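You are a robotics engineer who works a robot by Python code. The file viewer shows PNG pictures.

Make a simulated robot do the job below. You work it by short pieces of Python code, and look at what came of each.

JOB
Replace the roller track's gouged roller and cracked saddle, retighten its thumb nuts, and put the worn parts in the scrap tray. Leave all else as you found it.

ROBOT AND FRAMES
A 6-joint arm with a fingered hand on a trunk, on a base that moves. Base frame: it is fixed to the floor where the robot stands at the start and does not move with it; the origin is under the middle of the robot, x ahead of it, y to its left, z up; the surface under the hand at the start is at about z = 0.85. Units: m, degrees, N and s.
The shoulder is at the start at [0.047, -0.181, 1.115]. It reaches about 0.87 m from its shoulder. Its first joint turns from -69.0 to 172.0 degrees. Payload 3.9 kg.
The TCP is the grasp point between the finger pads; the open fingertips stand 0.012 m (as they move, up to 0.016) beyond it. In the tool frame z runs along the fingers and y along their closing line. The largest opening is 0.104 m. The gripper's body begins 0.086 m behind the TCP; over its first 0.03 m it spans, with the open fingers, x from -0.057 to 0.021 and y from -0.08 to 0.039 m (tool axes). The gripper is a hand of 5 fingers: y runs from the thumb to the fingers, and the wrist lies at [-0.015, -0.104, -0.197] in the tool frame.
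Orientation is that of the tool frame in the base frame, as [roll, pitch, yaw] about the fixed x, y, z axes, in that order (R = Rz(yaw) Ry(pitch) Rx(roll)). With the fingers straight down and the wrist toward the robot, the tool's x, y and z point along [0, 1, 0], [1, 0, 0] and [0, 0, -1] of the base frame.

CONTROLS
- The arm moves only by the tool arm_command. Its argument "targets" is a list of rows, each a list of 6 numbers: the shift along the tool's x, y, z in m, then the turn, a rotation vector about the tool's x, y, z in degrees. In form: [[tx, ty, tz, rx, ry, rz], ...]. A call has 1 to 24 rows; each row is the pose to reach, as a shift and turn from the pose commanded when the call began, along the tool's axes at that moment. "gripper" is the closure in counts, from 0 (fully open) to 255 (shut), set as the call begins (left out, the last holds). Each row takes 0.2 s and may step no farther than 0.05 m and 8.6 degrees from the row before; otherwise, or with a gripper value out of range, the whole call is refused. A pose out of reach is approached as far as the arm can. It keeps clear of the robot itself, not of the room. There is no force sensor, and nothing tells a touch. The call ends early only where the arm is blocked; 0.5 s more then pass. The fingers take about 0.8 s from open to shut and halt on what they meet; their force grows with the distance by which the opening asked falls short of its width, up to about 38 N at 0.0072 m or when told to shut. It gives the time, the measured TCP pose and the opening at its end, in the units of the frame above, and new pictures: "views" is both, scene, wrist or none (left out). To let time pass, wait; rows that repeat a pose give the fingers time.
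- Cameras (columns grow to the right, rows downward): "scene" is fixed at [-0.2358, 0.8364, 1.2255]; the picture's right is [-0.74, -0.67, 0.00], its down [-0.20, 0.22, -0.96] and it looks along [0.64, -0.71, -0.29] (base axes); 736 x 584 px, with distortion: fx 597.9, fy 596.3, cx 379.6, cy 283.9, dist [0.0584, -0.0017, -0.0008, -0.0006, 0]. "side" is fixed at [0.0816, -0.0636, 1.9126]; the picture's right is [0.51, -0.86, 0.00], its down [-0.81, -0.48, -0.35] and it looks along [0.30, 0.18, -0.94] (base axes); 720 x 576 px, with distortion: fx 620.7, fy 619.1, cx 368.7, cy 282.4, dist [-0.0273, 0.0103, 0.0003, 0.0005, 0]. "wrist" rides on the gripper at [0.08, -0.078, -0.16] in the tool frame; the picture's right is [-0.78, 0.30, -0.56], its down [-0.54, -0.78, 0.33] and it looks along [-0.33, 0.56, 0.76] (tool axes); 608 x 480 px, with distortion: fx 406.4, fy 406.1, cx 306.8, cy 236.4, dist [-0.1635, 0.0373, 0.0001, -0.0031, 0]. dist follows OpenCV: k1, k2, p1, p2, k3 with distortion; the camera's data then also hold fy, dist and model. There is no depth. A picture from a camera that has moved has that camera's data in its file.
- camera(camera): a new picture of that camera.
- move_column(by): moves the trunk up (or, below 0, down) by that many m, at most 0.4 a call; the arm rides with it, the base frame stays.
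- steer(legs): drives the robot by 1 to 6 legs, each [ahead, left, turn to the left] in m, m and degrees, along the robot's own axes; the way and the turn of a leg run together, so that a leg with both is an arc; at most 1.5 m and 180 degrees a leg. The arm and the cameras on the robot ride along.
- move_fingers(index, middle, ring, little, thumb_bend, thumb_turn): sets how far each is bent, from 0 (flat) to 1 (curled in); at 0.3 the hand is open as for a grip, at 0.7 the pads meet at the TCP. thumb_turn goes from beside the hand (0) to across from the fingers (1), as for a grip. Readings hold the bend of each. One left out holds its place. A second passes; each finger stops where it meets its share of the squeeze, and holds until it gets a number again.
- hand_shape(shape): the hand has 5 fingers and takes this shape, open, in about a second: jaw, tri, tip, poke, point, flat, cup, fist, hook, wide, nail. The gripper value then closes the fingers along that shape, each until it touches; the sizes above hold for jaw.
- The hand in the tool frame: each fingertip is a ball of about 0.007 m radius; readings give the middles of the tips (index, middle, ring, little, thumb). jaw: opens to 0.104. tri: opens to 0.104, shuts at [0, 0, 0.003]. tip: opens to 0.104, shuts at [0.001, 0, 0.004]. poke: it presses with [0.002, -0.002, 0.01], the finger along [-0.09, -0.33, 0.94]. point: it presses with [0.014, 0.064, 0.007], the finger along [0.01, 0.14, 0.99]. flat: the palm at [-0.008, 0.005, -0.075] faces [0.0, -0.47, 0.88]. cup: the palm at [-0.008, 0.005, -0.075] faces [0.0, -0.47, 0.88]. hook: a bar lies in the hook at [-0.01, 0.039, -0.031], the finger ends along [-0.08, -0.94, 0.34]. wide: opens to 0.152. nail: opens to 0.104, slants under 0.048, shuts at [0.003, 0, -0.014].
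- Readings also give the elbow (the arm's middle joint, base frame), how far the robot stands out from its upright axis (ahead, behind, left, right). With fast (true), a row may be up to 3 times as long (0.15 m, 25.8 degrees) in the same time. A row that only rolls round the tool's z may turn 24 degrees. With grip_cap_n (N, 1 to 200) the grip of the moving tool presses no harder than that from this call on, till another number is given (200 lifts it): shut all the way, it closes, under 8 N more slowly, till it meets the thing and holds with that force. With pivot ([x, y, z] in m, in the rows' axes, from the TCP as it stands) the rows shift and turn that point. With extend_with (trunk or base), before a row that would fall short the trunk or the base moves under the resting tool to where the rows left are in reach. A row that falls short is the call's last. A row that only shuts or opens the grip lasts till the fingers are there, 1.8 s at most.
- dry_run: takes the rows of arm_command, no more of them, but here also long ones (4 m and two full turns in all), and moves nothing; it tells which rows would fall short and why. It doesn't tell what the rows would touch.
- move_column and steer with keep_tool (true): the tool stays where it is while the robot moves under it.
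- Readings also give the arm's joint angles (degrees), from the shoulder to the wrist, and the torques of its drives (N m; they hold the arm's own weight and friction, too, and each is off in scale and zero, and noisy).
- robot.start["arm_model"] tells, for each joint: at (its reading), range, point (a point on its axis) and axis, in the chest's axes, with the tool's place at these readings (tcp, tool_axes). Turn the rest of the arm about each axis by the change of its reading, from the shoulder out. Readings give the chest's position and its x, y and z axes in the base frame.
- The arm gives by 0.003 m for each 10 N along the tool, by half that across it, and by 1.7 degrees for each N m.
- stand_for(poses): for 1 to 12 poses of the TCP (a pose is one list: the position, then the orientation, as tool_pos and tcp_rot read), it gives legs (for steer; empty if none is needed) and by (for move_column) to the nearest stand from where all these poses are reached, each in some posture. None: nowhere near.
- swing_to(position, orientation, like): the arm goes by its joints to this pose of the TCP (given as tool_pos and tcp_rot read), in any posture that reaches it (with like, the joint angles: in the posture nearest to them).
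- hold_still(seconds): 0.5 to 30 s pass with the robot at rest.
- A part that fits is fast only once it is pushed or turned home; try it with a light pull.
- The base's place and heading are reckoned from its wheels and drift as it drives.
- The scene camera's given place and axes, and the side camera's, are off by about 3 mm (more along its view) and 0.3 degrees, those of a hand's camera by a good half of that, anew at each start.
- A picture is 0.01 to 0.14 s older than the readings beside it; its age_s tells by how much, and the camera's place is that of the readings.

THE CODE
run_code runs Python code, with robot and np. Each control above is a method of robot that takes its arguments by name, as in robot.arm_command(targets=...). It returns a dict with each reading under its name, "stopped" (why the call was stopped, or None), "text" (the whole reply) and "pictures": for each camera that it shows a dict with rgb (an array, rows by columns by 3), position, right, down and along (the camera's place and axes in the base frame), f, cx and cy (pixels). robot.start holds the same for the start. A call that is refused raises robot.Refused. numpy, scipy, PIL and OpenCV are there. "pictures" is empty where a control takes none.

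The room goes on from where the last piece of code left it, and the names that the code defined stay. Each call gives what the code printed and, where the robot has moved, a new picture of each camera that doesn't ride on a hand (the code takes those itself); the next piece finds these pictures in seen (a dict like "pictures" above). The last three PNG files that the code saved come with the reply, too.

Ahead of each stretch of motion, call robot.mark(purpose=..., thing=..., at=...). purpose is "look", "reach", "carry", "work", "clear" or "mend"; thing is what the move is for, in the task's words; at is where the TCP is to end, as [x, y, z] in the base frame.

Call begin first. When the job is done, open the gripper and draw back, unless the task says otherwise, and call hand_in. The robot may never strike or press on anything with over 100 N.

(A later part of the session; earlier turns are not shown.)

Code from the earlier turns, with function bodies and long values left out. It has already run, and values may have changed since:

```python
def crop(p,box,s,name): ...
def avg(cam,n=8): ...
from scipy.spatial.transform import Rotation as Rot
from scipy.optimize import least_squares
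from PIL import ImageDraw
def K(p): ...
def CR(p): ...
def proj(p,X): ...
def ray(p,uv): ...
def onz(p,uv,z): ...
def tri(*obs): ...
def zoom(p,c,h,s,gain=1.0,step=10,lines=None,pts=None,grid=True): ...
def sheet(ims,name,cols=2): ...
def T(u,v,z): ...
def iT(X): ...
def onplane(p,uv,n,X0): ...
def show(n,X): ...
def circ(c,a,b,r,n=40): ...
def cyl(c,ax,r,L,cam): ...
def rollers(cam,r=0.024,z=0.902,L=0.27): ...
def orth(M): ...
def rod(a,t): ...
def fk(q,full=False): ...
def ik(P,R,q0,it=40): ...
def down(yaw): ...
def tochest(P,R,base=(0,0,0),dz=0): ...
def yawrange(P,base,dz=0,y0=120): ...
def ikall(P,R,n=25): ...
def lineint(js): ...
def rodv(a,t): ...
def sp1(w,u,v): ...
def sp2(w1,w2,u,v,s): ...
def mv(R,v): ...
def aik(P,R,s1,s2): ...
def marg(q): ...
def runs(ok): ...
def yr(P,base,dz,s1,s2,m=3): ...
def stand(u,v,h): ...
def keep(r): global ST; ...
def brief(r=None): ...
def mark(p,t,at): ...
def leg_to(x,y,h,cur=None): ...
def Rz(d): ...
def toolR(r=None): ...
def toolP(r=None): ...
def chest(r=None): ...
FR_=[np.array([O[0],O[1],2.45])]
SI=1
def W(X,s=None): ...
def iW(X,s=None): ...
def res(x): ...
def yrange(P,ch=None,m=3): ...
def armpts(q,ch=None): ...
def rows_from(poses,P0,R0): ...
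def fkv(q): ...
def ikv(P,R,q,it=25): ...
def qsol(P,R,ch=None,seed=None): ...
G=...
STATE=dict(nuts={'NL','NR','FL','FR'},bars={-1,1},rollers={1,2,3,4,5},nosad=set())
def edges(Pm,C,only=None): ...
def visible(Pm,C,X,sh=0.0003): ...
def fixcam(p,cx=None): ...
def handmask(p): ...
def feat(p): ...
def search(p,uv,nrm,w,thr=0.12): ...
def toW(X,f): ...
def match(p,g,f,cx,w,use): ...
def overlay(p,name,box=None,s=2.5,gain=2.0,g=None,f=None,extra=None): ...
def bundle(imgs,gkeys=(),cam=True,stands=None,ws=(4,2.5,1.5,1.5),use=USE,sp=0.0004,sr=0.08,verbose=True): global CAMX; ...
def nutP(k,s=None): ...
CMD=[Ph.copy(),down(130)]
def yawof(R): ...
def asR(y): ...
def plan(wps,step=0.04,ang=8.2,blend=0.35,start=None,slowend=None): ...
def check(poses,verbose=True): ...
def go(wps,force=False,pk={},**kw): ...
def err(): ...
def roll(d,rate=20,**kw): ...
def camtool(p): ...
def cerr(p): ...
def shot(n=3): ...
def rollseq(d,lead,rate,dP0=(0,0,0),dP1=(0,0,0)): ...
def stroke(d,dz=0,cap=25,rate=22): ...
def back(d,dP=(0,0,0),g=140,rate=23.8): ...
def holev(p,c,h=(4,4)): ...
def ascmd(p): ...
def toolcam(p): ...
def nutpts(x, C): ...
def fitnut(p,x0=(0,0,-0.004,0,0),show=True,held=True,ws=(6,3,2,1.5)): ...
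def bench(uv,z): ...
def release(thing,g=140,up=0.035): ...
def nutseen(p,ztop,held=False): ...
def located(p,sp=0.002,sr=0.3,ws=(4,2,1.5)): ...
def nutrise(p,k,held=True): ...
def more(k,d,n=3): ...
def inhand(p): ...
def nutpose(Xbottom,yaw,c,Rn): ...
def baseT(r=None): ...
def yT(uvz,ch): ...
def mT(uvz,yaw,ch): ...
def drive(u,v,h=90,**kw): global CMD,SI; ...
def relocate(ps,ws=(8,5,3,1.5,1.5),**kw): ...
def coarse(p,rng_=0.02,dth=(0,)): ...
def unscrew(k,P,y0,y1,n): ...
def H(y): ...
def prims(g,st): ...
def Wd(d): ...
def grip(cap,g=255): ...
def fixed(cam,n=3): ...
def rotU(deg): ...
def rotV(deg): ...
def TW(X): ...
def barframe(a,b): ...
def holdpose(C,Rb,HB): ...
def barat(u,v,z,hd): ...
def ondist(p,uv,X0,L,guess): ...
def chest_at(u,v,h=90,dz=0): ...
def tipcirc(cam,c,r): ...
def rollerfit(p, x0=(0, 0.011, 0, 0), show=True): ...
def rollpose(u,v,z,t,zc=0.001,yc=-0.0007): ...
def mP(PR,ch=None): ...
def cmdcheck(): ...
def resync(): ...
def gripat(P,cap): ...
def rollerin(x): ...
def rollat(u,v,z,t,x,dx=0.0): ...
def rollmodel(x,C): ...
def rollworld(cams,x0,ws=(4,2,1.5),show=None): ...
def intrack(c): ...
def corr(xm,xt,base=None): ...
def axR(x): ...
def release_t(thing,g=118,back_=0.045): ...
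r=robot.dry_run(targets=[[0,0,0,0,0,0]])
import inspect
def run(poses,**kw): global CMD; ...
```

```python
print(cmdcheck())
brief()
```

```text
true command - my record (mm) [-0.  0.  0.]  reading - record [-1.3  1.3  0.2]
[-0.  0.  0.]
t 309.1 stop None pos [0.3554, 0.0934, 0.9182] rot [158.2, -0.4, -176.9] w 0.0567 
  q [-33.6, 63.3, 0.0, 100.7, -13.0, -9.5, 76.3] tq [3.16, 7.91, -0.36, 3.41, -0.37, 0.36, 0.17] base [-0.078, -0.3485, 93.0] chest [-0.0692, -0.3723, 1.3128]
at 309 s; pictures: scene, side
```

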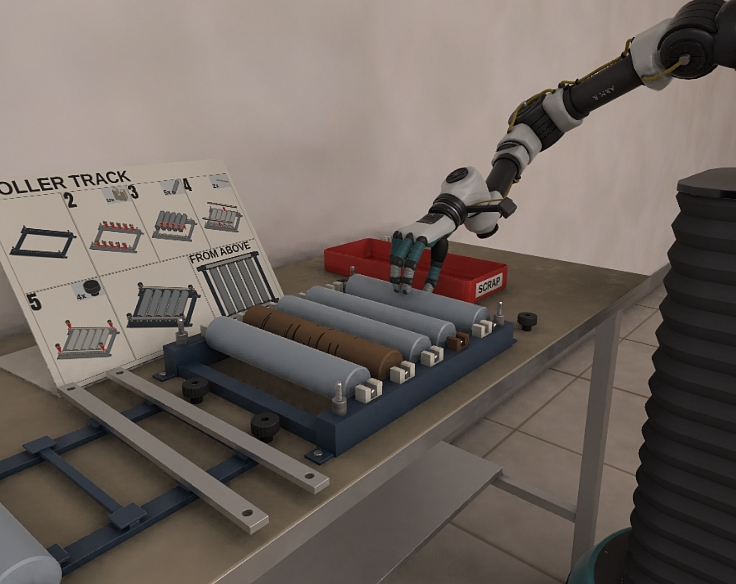

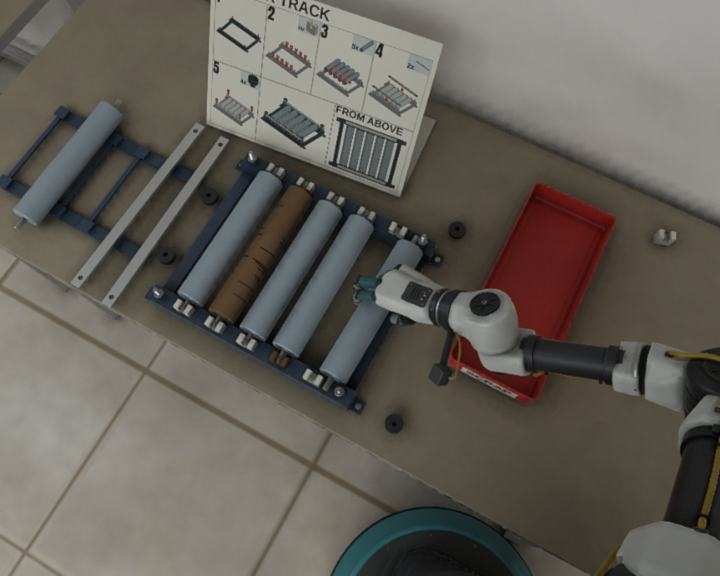

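```python
def iT(X): return iW(X)-[0,0,G['z0']]
def lean(t): return rotU(t)@down(H(180))
ROLL={1:(0.128,G['za']),2:(0.064,G['za']),3:(0,G['za']),4:(-0.064,G['za']),5:(-0.159,0.045)}
def tipclear(ps,tips=None,rolls=None):
    tips=np.array(ST['fingertips'] if tips is None else tips); rolls=rolls or ROLL; out=[]
    for P,R in ps:
        T=iT(P+tips@R.T); out.append([min(np.hypot(T[:,1]-v,T[:,2]-z))-0.025-0.007 for v,z in rolls.values()])
    return (np.array(out)*1e3).round(1)
print(np.array(ST['fingertips']))
sc,sd=fixed('scene'),fixed('side')
x5=rollworld([sc,sd],[0,-0.159,0.045,-0.02,0])
x4=rollworld([sc,sd],[0,-0.064,0.046,0,0])
P4,R4=rollpose(0,-0.064-0.002,G['za'],22,zc=0.0005,yc=0); pre=P4-0.03*R4[:,2]
wps=[(TW([-0.001,-0.165,0.080]),lean(15),0.02),(TW([0,-0.158,0.093]),lean(8),0.02),(TW([0,-0.125,0.100]),lean(8)),(TW([0,-0.090,0.098]),lean(16)),(pre,R4,0.02)]
ps=plan(wps); check(ps); print(np.c_[iT(np.array([p for p,_ in ps])).round(4)*1e3,tipclear(ps)])
```

```text
[[ 0.0091  0.0351  0.0045]
 [-0.0084  0.0362  0.0041]
 [-0.0248 -0.0074 -0.0553]
 [-0.0361 -0.0092 -0.062 ]
 [-0.0002 -0.0361  0.0031]]
roller u,v,z mm [  -2.1 -158.8   45.1] yaw,pitch [-1.68 -0.01] n [66, 100] med 0.18
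roller u,v,z mm [ -0.5 -62.7  46.1] yaw,pitch [-0.01 -0.01] n [63, 71] med 0.08
rows 7 min margin 33.3 at 0 max dq 21.0 lowest elbow [-0.0441 -0.5569  1.0749]
[[  -1.  -168.6   72.1  231.5  168.2  105.6   45.3   10.8]
 [  -0.6 -162.6   83.9  225.9  163.1  101.3   43.3   15.2]
 [  -0.1 -144.5   94.9  209.4  147.3   87.3   34.9   14.4]
 [  -0.  -113.    98.8  180.2  119.4   62.9   24.9   13.2]
 [  -0.   -89.7   92.4  157.4   97.2   43.6   21.1   17.3]
 [   0.   -80.2   79.4  146.    84.8   29.7   13.5   17.8]
 [   0.   -77.4   74.2  142.5   80.9   24.9   10.7   18.9]]
at 309 s; pictures: none, as the robot has not moved
```

```python
mark('reach','roller over the cracked saddle',P4)
r=run(ps,gripper=122); brief(); print(err())
w=shot(); x,im=rollerfit(w,(0,0.0305,0,0)); im.save('a.png')
overlay(ascmd(w),'b.png',s=1.6)
```

```text
t 311.4 stop None pos [0.3538, 0.1834, 0.9216] rot [158.7, 0.2, -176.2] w 0.0539 
  q [-3.4, 44.8, 0.0, 97.1, 37.5, -33.4, 7.9] tq [5.99, 8.47, -0.63, 5.66, -0.7, 0.99, 0.2] base [-0.0781, -0.3484, 93.0] chest [-0.0704, -0.3711, 1.3119]
(array([ 1.5, -1.7, -2.6]), array([-0.69, -0.24,  0.5 ]))
roller in tool y,z mm [ 2.1 28.5] yaw,pitch deg [0.41 0.05] n 80 med 0.04
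at 311 s; pictures: scene, side, a.png, b.png
```

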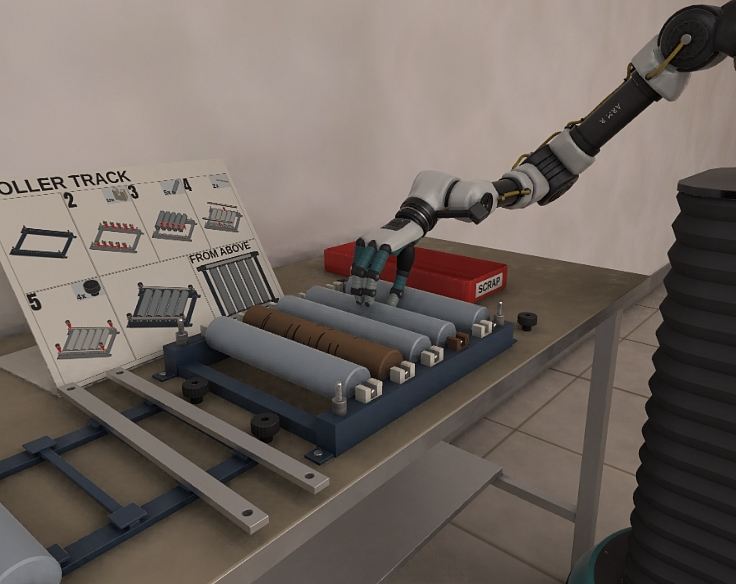

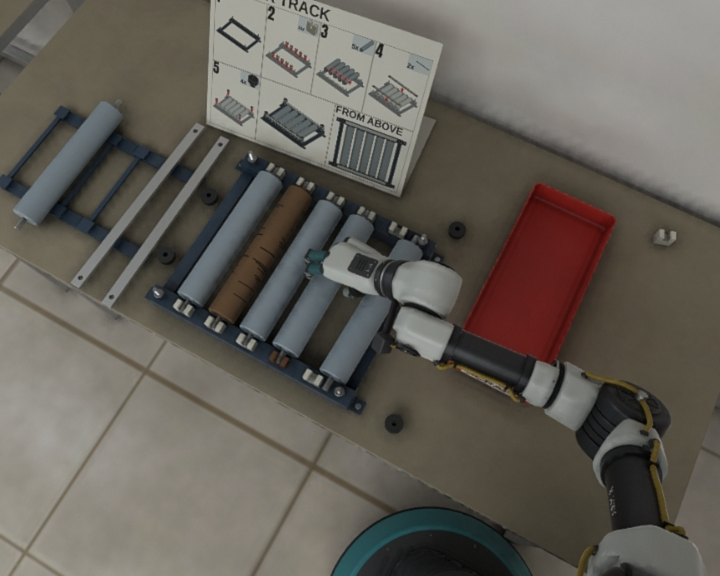

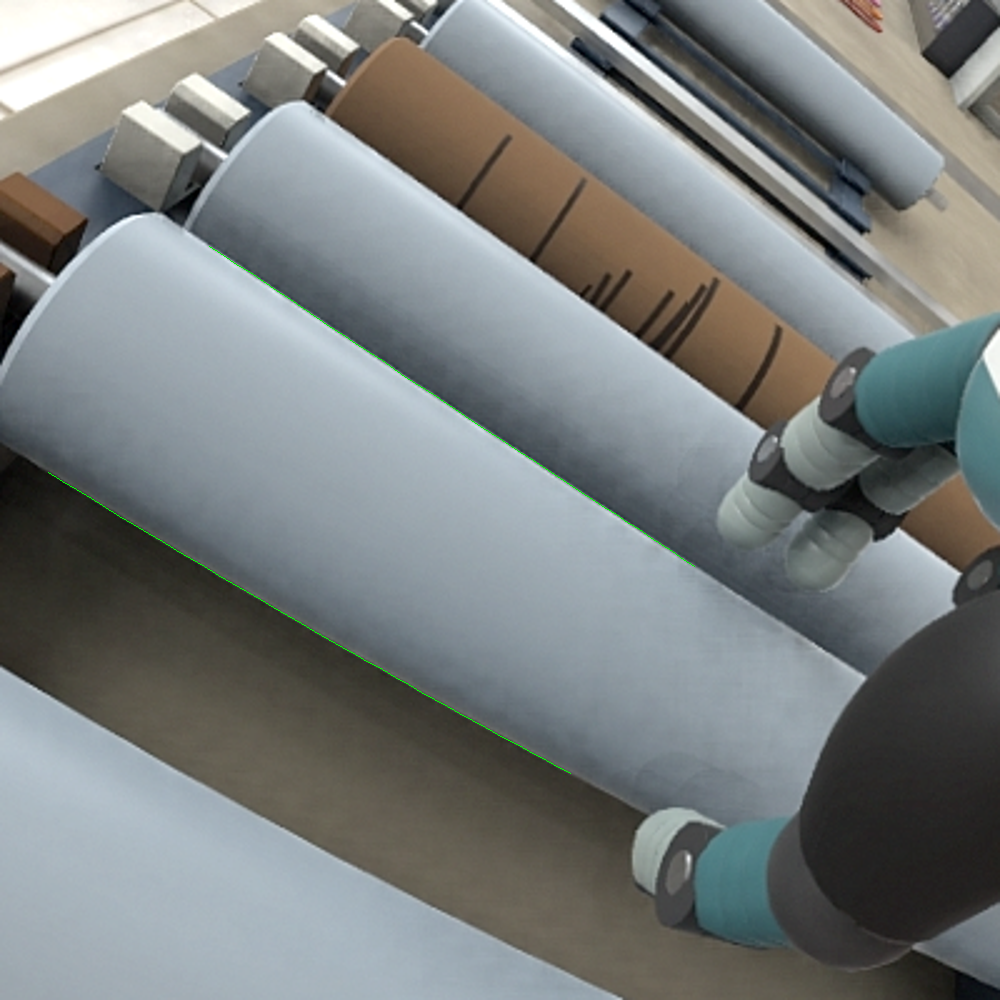

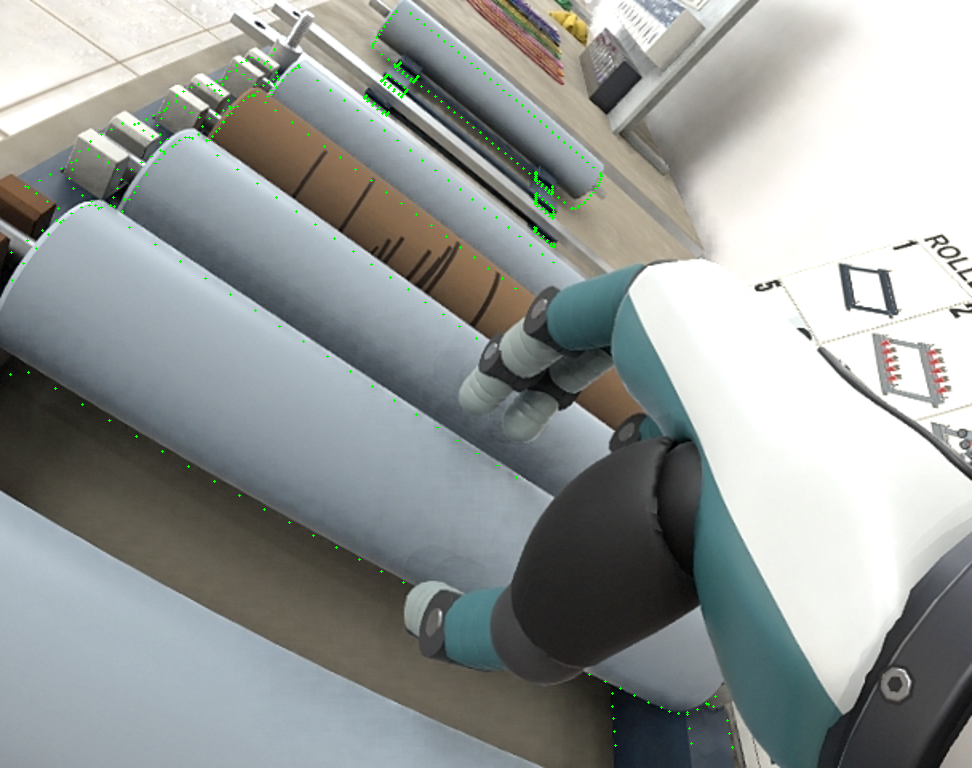

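```python
P4=CMD[0]+CMD[1]@[0,x[0],x[1]-0.0005]; R4=CMD[1].copy()
mark('reach','roller over the cracked saddle',P4)
Pa=CMD[0]+CMD[1]@[0,x[0],0.010]
r=run([(Pa,R4),(P4-R4[:,2]*0.007,R4),(P4-R4[:,2]*0.001,R4)]); r=gripat(P4,32); brief(); print(err()); print(np.array(ST['fingertips'])[[0,1,4]])
w=shot(); xg,im=rollerfit(w,(0,0.0005,0,0)); im.save('a.png')
```

```text
t 314.0 stop None pos [0.3533, 0.196, 0.8979] rot [158.8, 0.2, -176.2] w 0.0373 
  q [0.6, 40.1, 0.0, 91.7, 39.1, -33.4, 0.7] tq [7.4, 8.28, -0.66, 5.99, -0.89, 1.21, 0.15] base [-0.0781, -0.3485, 93.0] chest [-0.0707, -0.3712, 1.3119]
(array([ 1.7, -1.5, -1.1]), array([-0.79, -0.25,  0.5 ]))
[[ 0.008   0.0276  0.0045]
 [-0.0088  0.0282  0.0037]
 [ 0.0007 -0.0297  0.0035]]
roller in tool y,z mm [-0.6  2.1] yaw,pitch deg [0.48 0.15] n 75 med 0.04
at 314 s; pictures: scene, side, a.png
```

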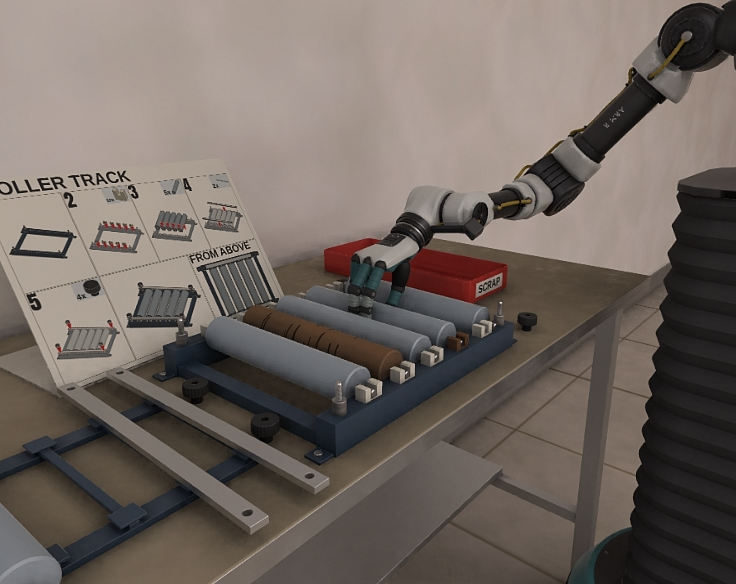

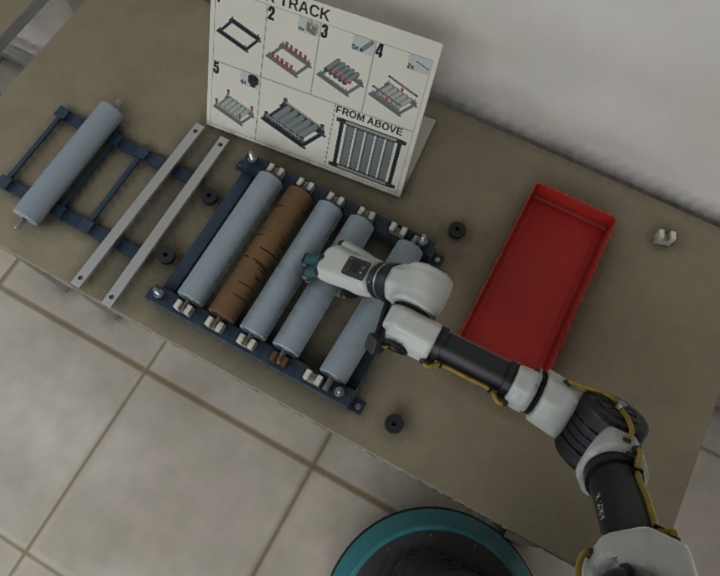

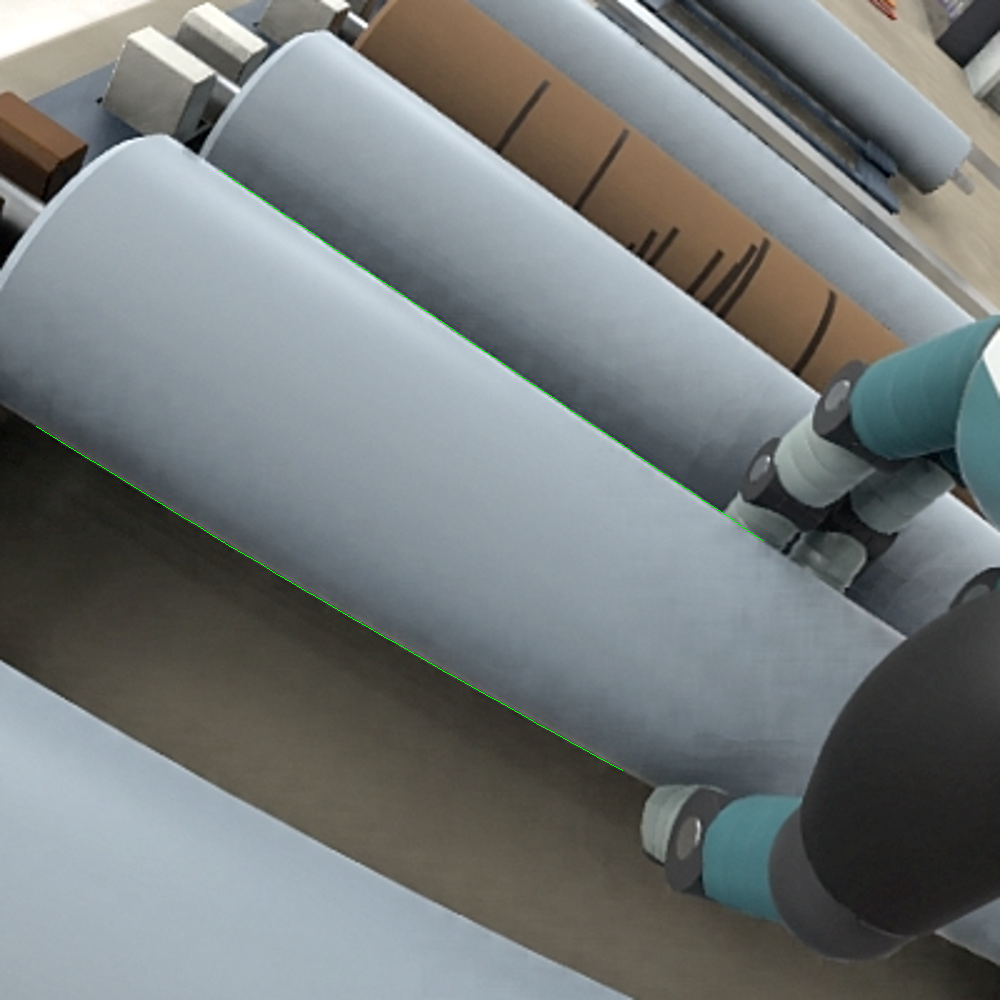

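```python
STATE['rollers']={1,2,3}
GRIP4=(CMD[0].copy(),CMD[1].copy())
c4=CMD[0]+CMD[1]@[0,xg[0],xg[1]]   # roller centre while seated, in my commanded frame
print('seated centre as commanded',iT(c4))
def about(c,t0,t1,base=None):
    P,R=base or GRIP4; D=rotU(t1-t0); return c+D@(P-c4),D@R
hov=about(c4+Wd([0,0.096,0.062]),22,0)
mark('carry','roller over the cracked saddle',hov[0]-[0,0,0.022])
wps=[about(c4+[0,0,0.018],22,22)+(0.010,),about(c4+[0,0,0.062],22,16)+(0.025,),about(c4+Wd([0,0.03,0.072]),22,10)+(0.03,),hov+(0.03,)]
ps=plan(wps); check(ps); print(np.c_[iT(np.array([p for p,_ in ps])).round(4)*1e3])
r=run(ps); brief(); print(err())
w=shot(); xg2,im=rollerfit(w,xg); im.save('a.png')
sc,sd=fixed('scene'),fixed('side'); xm=rollworld([sc,sd],[0,0.032,0.106,0,0],show='b.png')
```

```text
seated centre as commanded [ 0.     -0.0648  0.0469]
rows 9 min margin 45.8 at 7 max dq 13.0 lowest elbow [-0.0626 -0.5402  1.06  ]
[[  0.  -65.   52. ]
 [  0.  -65.   60.5]
 [  0.  -65.   74.5]
 [  0.  -64.7  95.9]
 [  0.  -53.3 113.6]
 [  0.  -28.6 118.8]
 [  0.   -2.1 116.1]
 [  0.   23.1 112.3]
 [  0.   31.8 110.9]]
t 317.1 stop None pos [0.3433, 0.2915, 0.9566] rot [-179.6, 0.4, -176.1] w 0.0367 
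  q [41.0, 26.7, 0.0, 63.4, 28.4, -70.4, -13.3] tq [13.66, 5.75, -0.82, 7.84, -0.56, 0.97, 0.26] base [-0.0781, -0.3484, 93.0] chest [-0.0697, -0.369, 1.3136]
(array([-2.7, -2.7, -4.3]), array([-0.37, -0.42,  0.6 ]))
roller in tool y,z mm [-0.6  2.4] yaw,pitch deg [0.03 1.02] n 75 med 0.04
roller u,v,z mm [ -0.7  31.3 104.1] yaw,pitch [0.68 0.59] n [92, 96] med 0.22
at 317 s; pictures: scene, side, a.png, b.png
```

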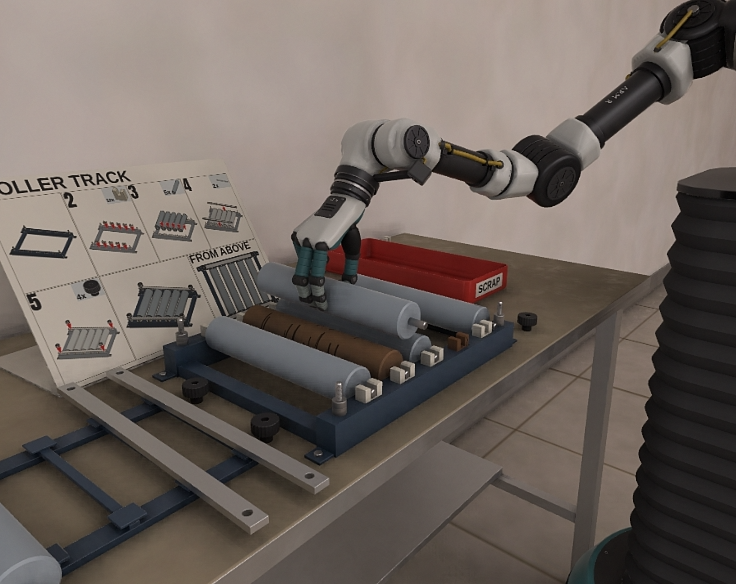

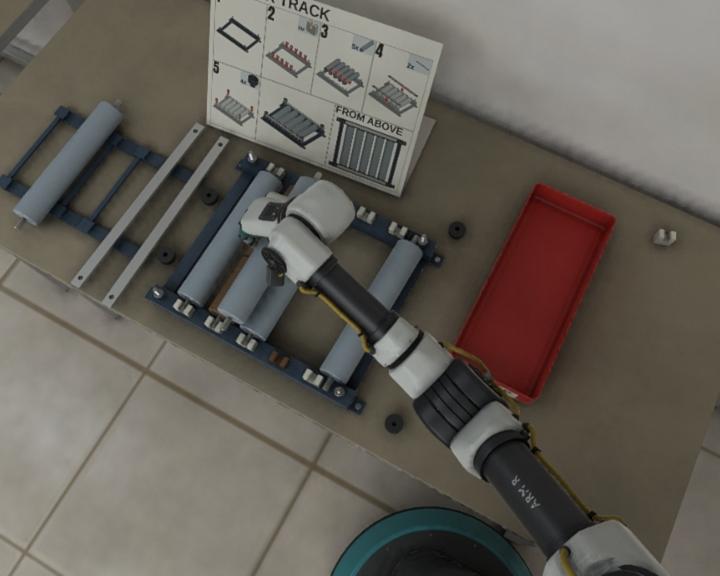

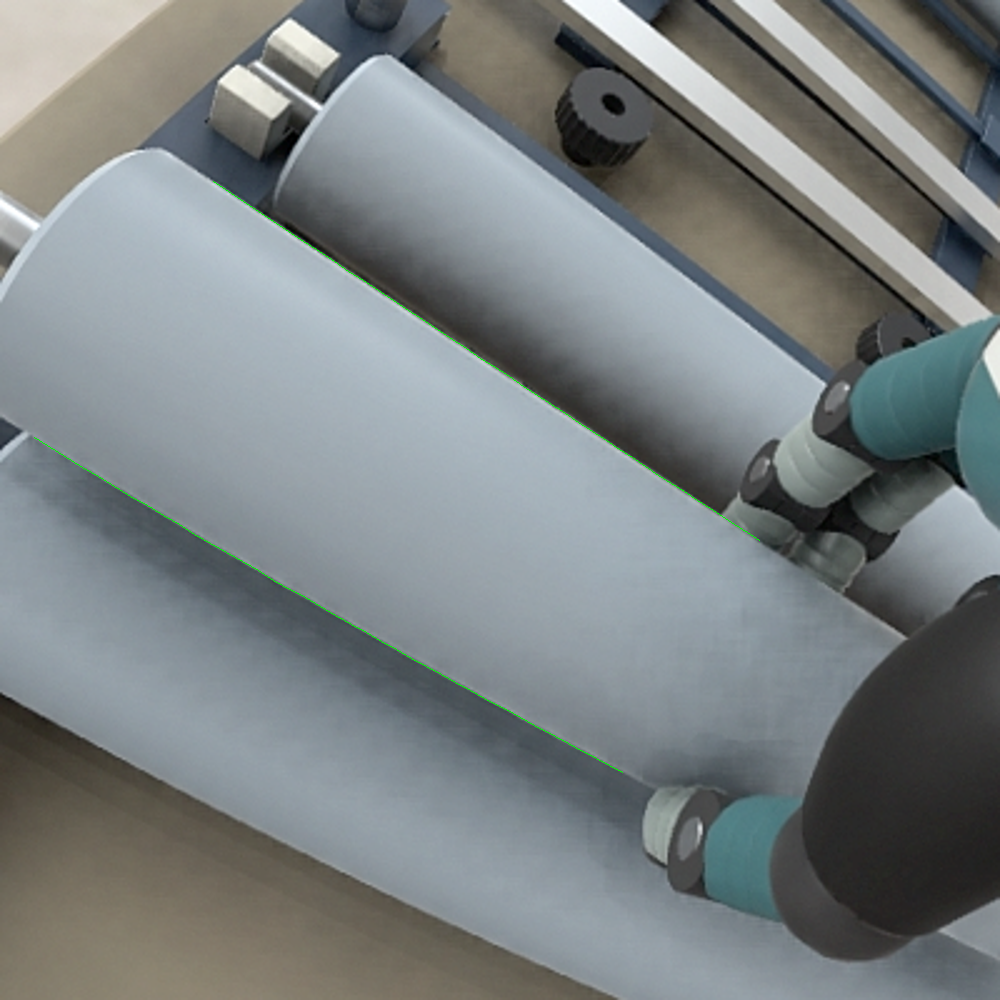

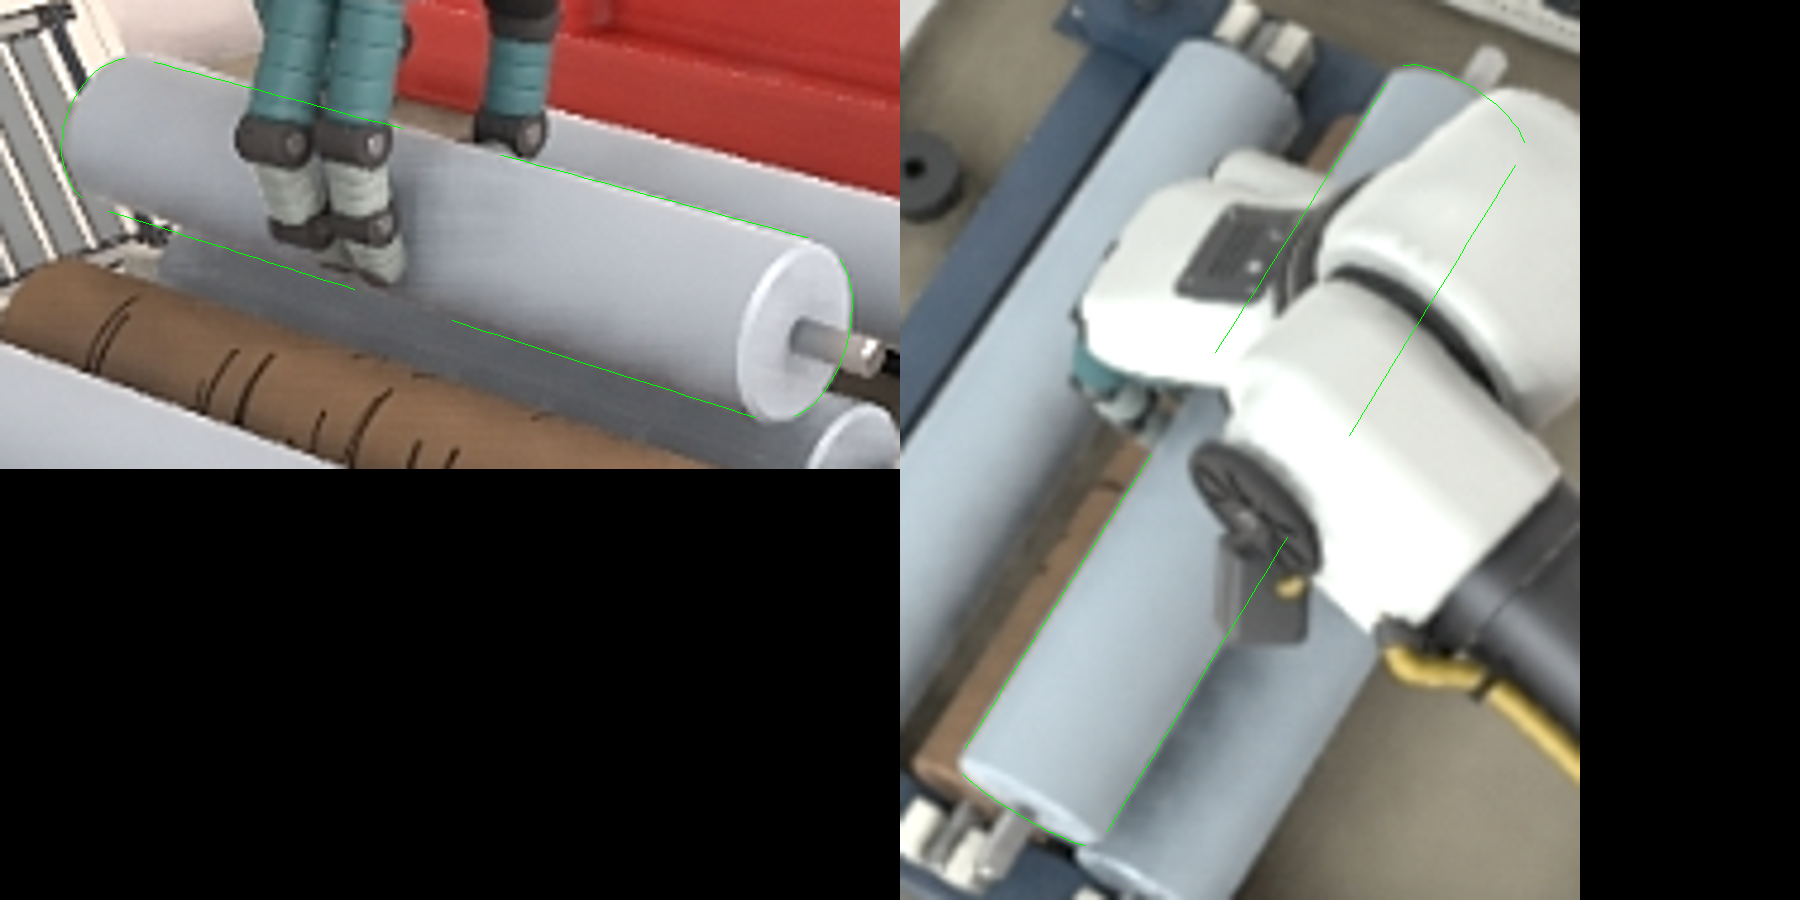

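```python
Pt,Rt=corr(xm,np.array([xm[0],0.033,0.0838,0,0]))
mark('carry','roller over the cracked saddle',Pt)
r=run([(Pt+[0,0,0.011],Rt),(Pt+[0,0,0.004],Rt),(Pt,Rt)]); print(err())
sc,sd=fixed('scene'),fixed('side'); xm=rollworld([sc,sd],[0,0.033,0.085,0,0])
w=shot(); xg2,im=rollerfit(w,xg2)
```

```text
(array([-1.7,  0.6, -1.7]), array([-0.39, -0.11,  0.79]))
roller u,v,z mm [-0.6 34.8 86.3] yaw,pitch [-0.36 -0.17] n [76, 94] med 0.17
roller in tool y,z mm [-0.5  2.8] yaw,pitch deg [-0.07  0.5 ] n 76 med 0.05
at 318 s; pictures: scene, side
```

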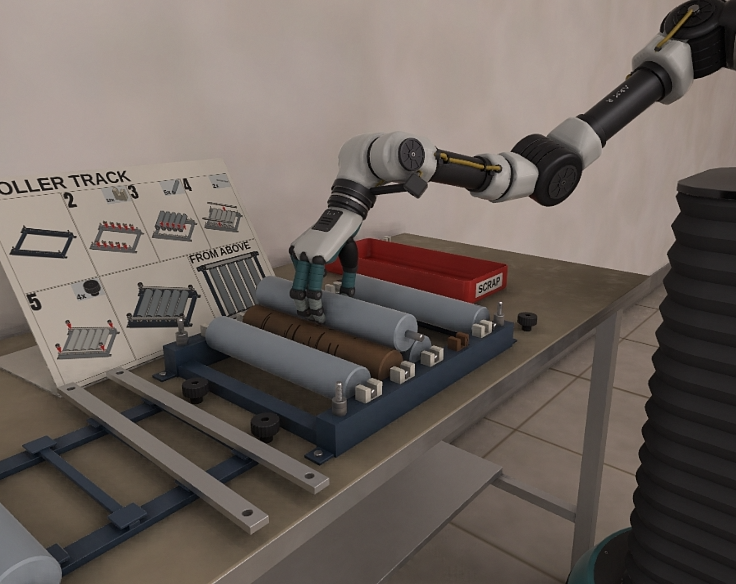

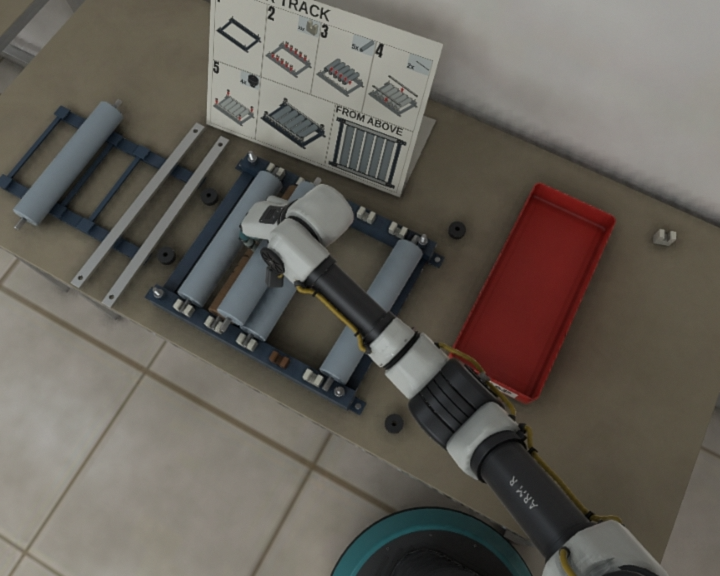

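```python
Pr=CMD[0]+Wd([0,-0.0015,-0.0005]); Rr=CMD[1].copy(); GROOVE=(Pr.copy(),Rr.copy())
mark('clear','roller over the cracked saddle',Pr+[0,0,0.045])
r=run([(Pr,Rr),(Pr+[0,0,0.0005],Rr),(Pr+[0,0,0.012],Rr),(Pr+[0,0,0.032],Rr),(Pr+[0,0,0.046],Rr)],gripper=122)
SAD=np.array([-G['un'],-G['p'],0.0535])
mark('reach','cracked saddle',TW(SAD))
wps=[(TW([-0.05,-0.02,0.14]),H(155)),(TW([-0.14,-0.064,0.115]),H(100)),(TW(SAD+[0,0,0.030]),H(90),0.025)]
ps=plan(wps); m=check(ps); print(np.c_[iT(np.array([p for p,_ in ps])).round(4)*1e3])
if m>3:
    r=run(ps,gripper=172); brief(); print(err()); print(np.array(ST['fingertips']))
    w=shot(); overlay(ascmd(w),'a.png',s=1.8)
    sc,sd=fixed('scene'),fixed('side'); xp4=rollworld([sc,sd],[0,0.033,0.085,0,0])
    sheet([zoom(c,proj(c,SAD),45,9,1.7,grid=False) for c in (sc,sd)],'b.png')
```

```text
rows 13 min margin 13.0 at 12 max dq 11.0 lowest elbow [-0.2427 -0.3861  1.0388]
[[  -5.5   26.2  136.6]
 [ -20.3   10.8  137.7]
 [ -36.4   -5.9  139. ]
 [ -51.6  -19.7  138.9]
 [ -64.8  -27.2  135.9]
 [ -77.5  -33.5  132.4]
 [ -91.   -40.   128.6]
 [-103.7  -46.3  125.1]
 [-116.5  -52.5  121.5]
 [-129.3  -58.7  118. ]
 [-140.8  -63.2  109.3]
 [-149.   -64.    91.1]
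 [-151.9  -64.    83.5]]
t 323.3 stop None pos [0.1988, 0.1869, 0.9303] rot [179.9, 0.6, 93.9] w 0.0308 
  q [31.6, -4.3, 0.0, 73.2, -42.1, -102.1, 81.1] tq [11.88, 0.4, -0.54, 6.4, -0.98, 0.2, 0.21] base [-0.0781, -0.3484, 93.0] chest [-0.0714, -0.3707, 1.3129]
(array([-1. , -2.9, -3.2]), array([-0.59, -0.14,  0.6 ]))
[[ 0.0085  0.0246  0.0041]
 [-0.009   0.0241  0.0044]
 [-0.0253 -0.0066 -0.0551]
 [-0.0367 -0.0089 -0.0619]
 [-0.0013 -0.0241  0.0037]]
roller u,v,z mm [ 0.8 31.6 83. ] yaw,pitch [0.04 0.01] n [84, 136] med 0.1
at 323 s; pictures: scene, side, a.png, b.png
```

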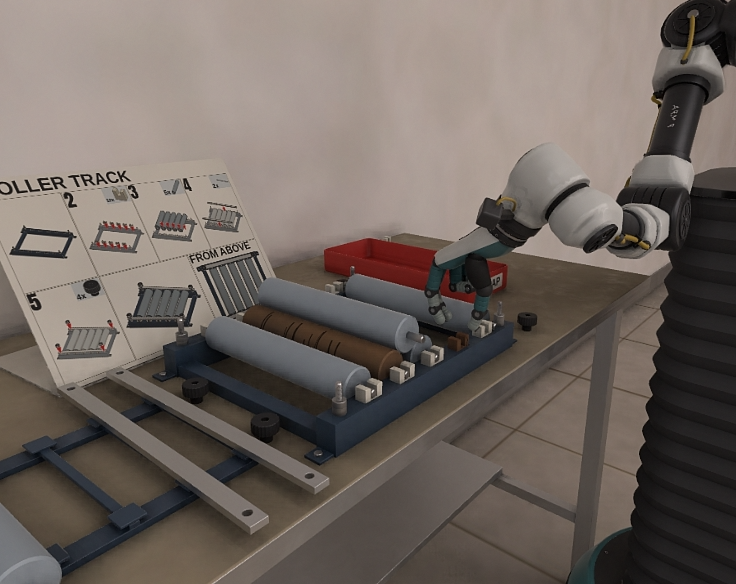

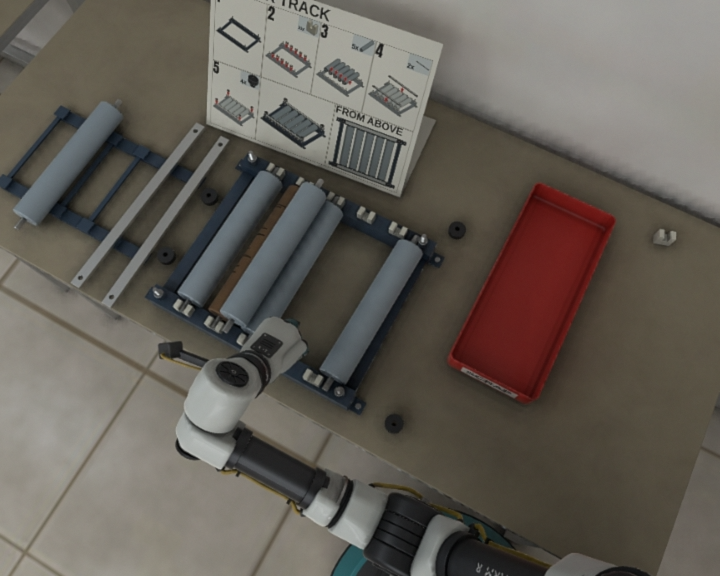

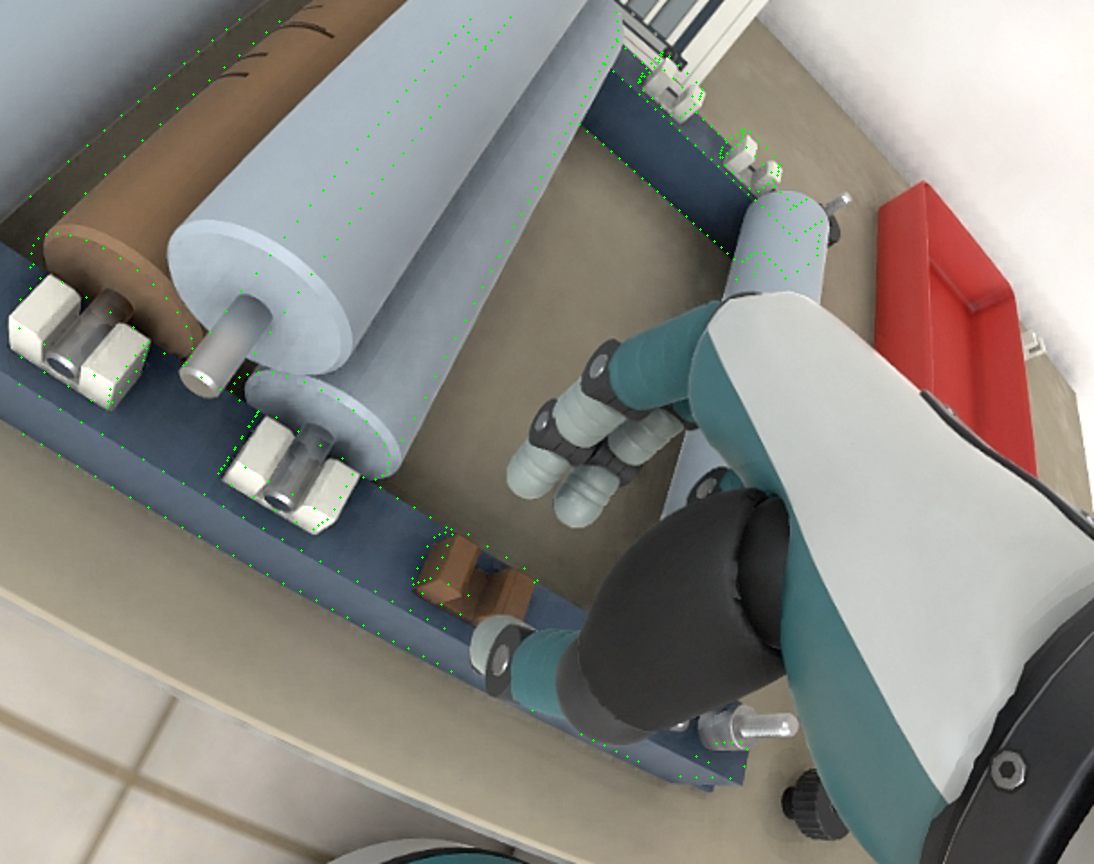

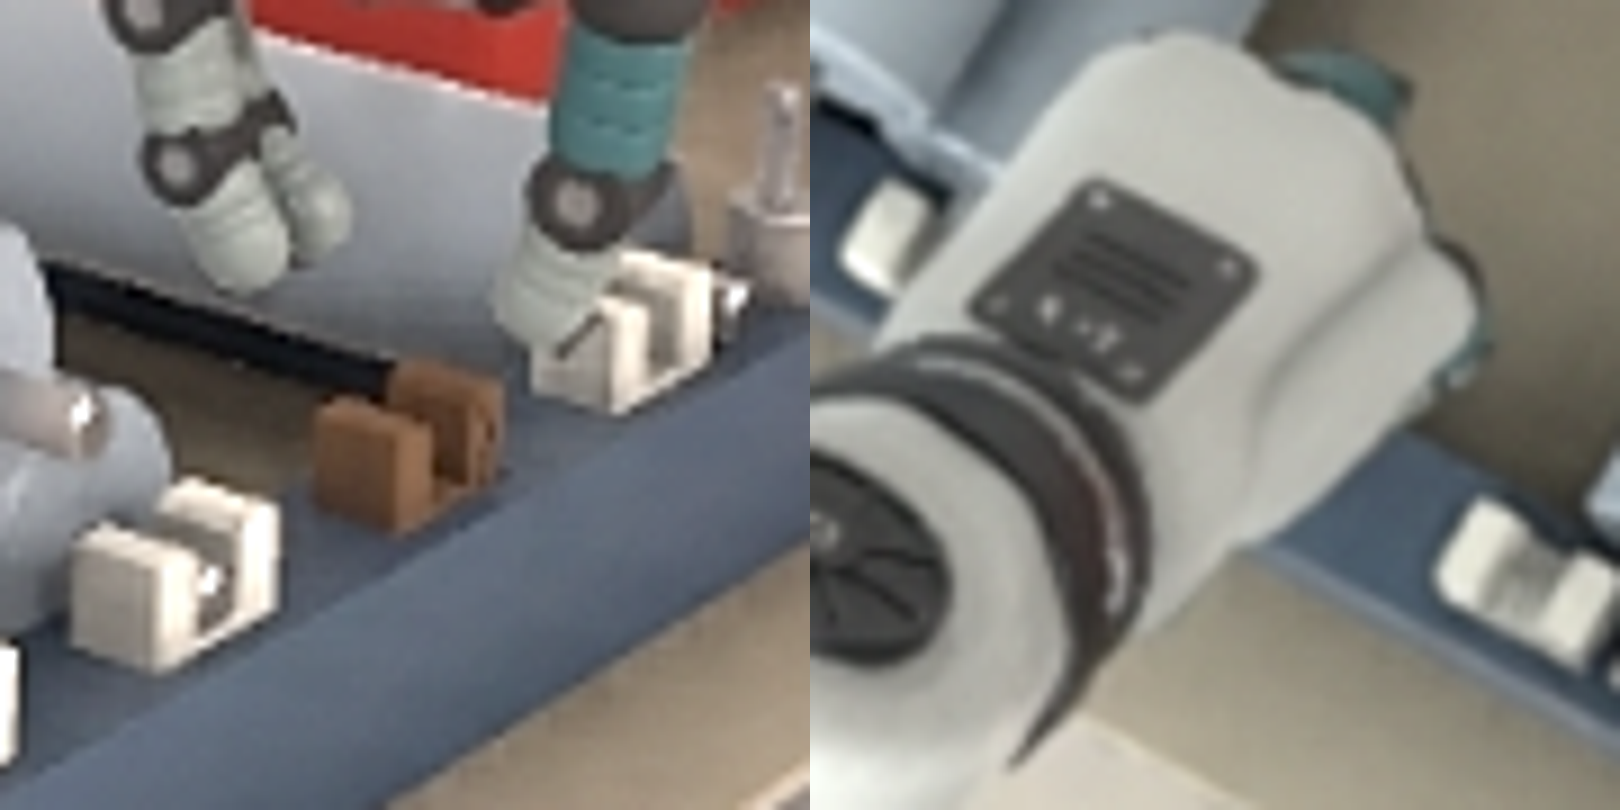

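```python
_prims_old=prims
def prims(g,st):
    Pm=_prims_old(g,st)
    for e in st.get('extra',()): Pm.append(('cyl',np.array([e[0],e[1],e[2]+g['z0']]),0,g['rr']+0.003,g['lro']+0.003,'obst'))
    for e in st.get('extrabox',()): Pm.append(('box',np.array(e[:3])+[0,0,g['z0']],np.array(e[3:6]),'obst'))
    return Pm
STATE['extra']={(0.0008,0.0316,0.083),(-0.002,-0.159,0.045)}
def camT(w,P,R):
    q=toolcam(w); o=dict(q); o['position']=P+R@q['position']; o['right'],o['down'],o['along']=CR(q)@R.T; return o
def cmdT(c=None):
    P,R=c or CMD; return iT(P),Rz(-FR_[SI][2])@R
def where(w,use=('rail','roller','sad','post','cross','pad','bar'),ws=(9,6,4,2.5,1.5),show=None,x0=None,box=None,s=1.8,tilt=0.25):
    P0=iT(toolP(w['st'])); R0=Rz(-FR_[SI][2])@toolR(w['st']); x=np.zeros(6) if x0 is None else np.array(x0,float)
    Pm=[(p[0],p[1]-[0,0,G['z0']])+p[2:] for p in prims(G,STATE)]; pose=lambda x:(P0+x[:3],Rot.from_rotvec(x[3:]).as_matrix()@R0)
    for w_ in ws:
        q=camT(w,*pose(x)); X,Tn,nm=edges(Pm,q['position']); uv=proj(q,X); d=X-q['position']
        k=visible(Pm,q['position'],X)&(d@q['along']>0.65*np.linalg.norm(d,axis=1))&(uv[:,0]>6)&(uv[:,0]<601)&(uv[:,1]>6)&(uv[:,1]<473)&np.isin(nm,use)
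        k[k]&=w['mask'][uv[k,1].astype(int),uv[k,0].astype(int)]==0; X=X[k]; Tn=Tn[k]; uv=uv[k]
        t=proj(q,X+1e-4*Tn)-uv; t/=np.linalg.norm(t,axis=1,keepdims=True); nr=np.stack([-t[:,1],t[:,0]],1); off,ok=search(q,uv,nr,w_); m=(uv+off[:,None]*nr)[ok]
        def f(x):
            e=((proj(camT(w,*pose(x)),X[ok])-m)*nr[ok]).sum(1); sc_=max(0.4,w_/5)
            return np.r_[np.sign(e)*np.sqrt(np.log1p((e/sc_)**2)+1e-12)*0.6,x[:3]/[0.01,0.01,0.0015],x[3:]/np.radians([tilt,tilt,0.5])]
        s_=least_squares(f,x,x_scale=[1e-3]*6); x=s_.x
    P,R=pose(x); e=((proj(camT(w,P,R),X[ok])-m)*nr[ok]).sum(1); Pc,Rc=cmdT(w['cmd'])
    print('tool in track mm',(P*1e3).round(1),'minus command',((P-Pc)*1e3).round(1),'rot-cmd',Rot.from_matrix(R@Rc.T).as_rotvec(degrees=True).round(2),'minus reading',(x[:3]*1e3).round(1),'n',ok.sum(),'med',np.median(np.abs(e)).round(2))
    if show:
        q=camT(w,P,R); box=box or (0,0,608,480); im=zoom(q,((box[0]+box[2])//2,(box[1]+box[3])//2),((box[2]-box[0])//2,(box[3]-box[1])//2),s,1.6,grid=False); d=ImageDraw.Draw(im)
        for a,b in proj(q,X):
            a,b=(a-box[0]+.5)*s,(b-box[1]+.5)*s; d.ellipse([a-1,b-1,a+1,b+1],fill=(0,255,0))
        im.save(show)
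    return P,R
Pw,Rw=where(w,show='a.png',box=(0,100,440,440),s=3)
```

```text
tool in track mm [-150.4  -61.7   81.8] minus command [ 1.5  2.3 -1.7] rot-cmd [-0.75 -0.12  0.41] minus reading [2.7 5.1 1.5] n 320 med 0.33
at 323 s; pictures: a.png
```

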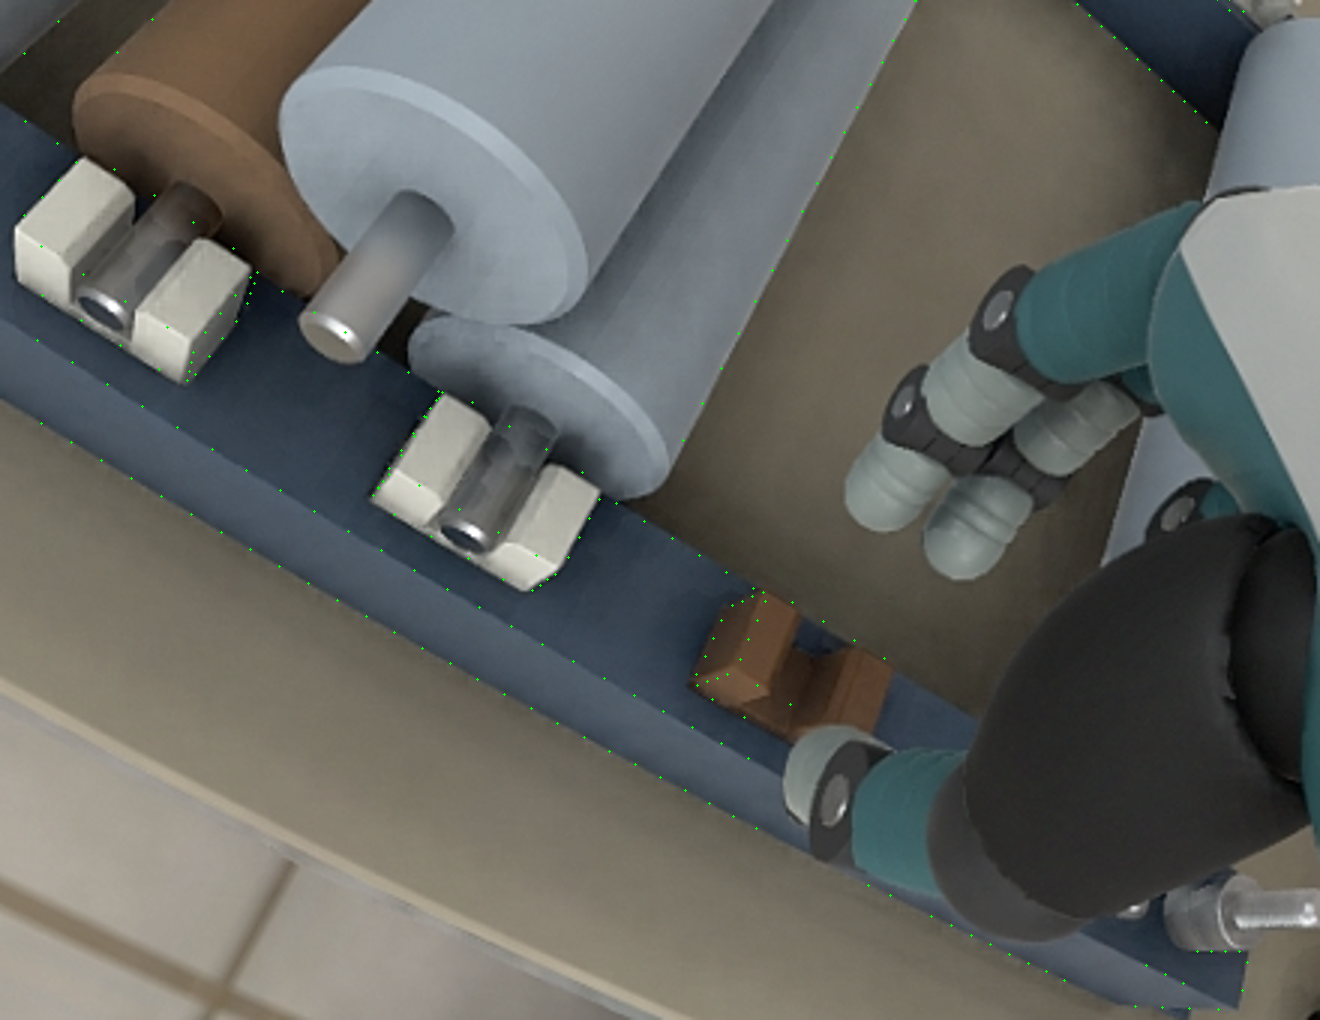

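```python
def aim(Pw,Rw,Pt,Rt=None):
    # command that takes the tool from its seen pose (track frame) to Pt,Rt
    Q=Rz(FR_[SI][2]); R=CMD[1] if Rt is None else Q@Rt@Rw.T@Q.T@CMD[1]
    return CMD[0]+Q@(np.asarray(Pt)-Pw),R
Ps,Rs=aim(Pw,Rw,[-G['un'],-G['p']+0.0004,0.0535],down(90))
mark('reach','cracked saddle',Ps)
r=run([(Ps+[0,0,0.016],Rs),(Ps+[0,0,0.005],Rs),(Ps,Rs)]); print(err())
w=shot(); Pw,Rw=where(w,show='a.png',box=(0,100,440,440),s=3)
sc=fixed('scene'); zoom(sc,proj(sc,SAD),45,9,1.7,grid=False).save('b.png')
```

```text
(array([ 0.7, -1.7, -0.7]), array([-0.63, -0.35,  0.5 ]))
tool in track mm [-151.3  -64.    53.7] minus command [ 2.1  1.8 -1.6] rot-cmd [-0.8  -0.26  0.29] minus reading [ 1.6  3.5 -0.8] n 262 med 0.27
at 324 s; pictures: scene, side, a.png, b.png
```

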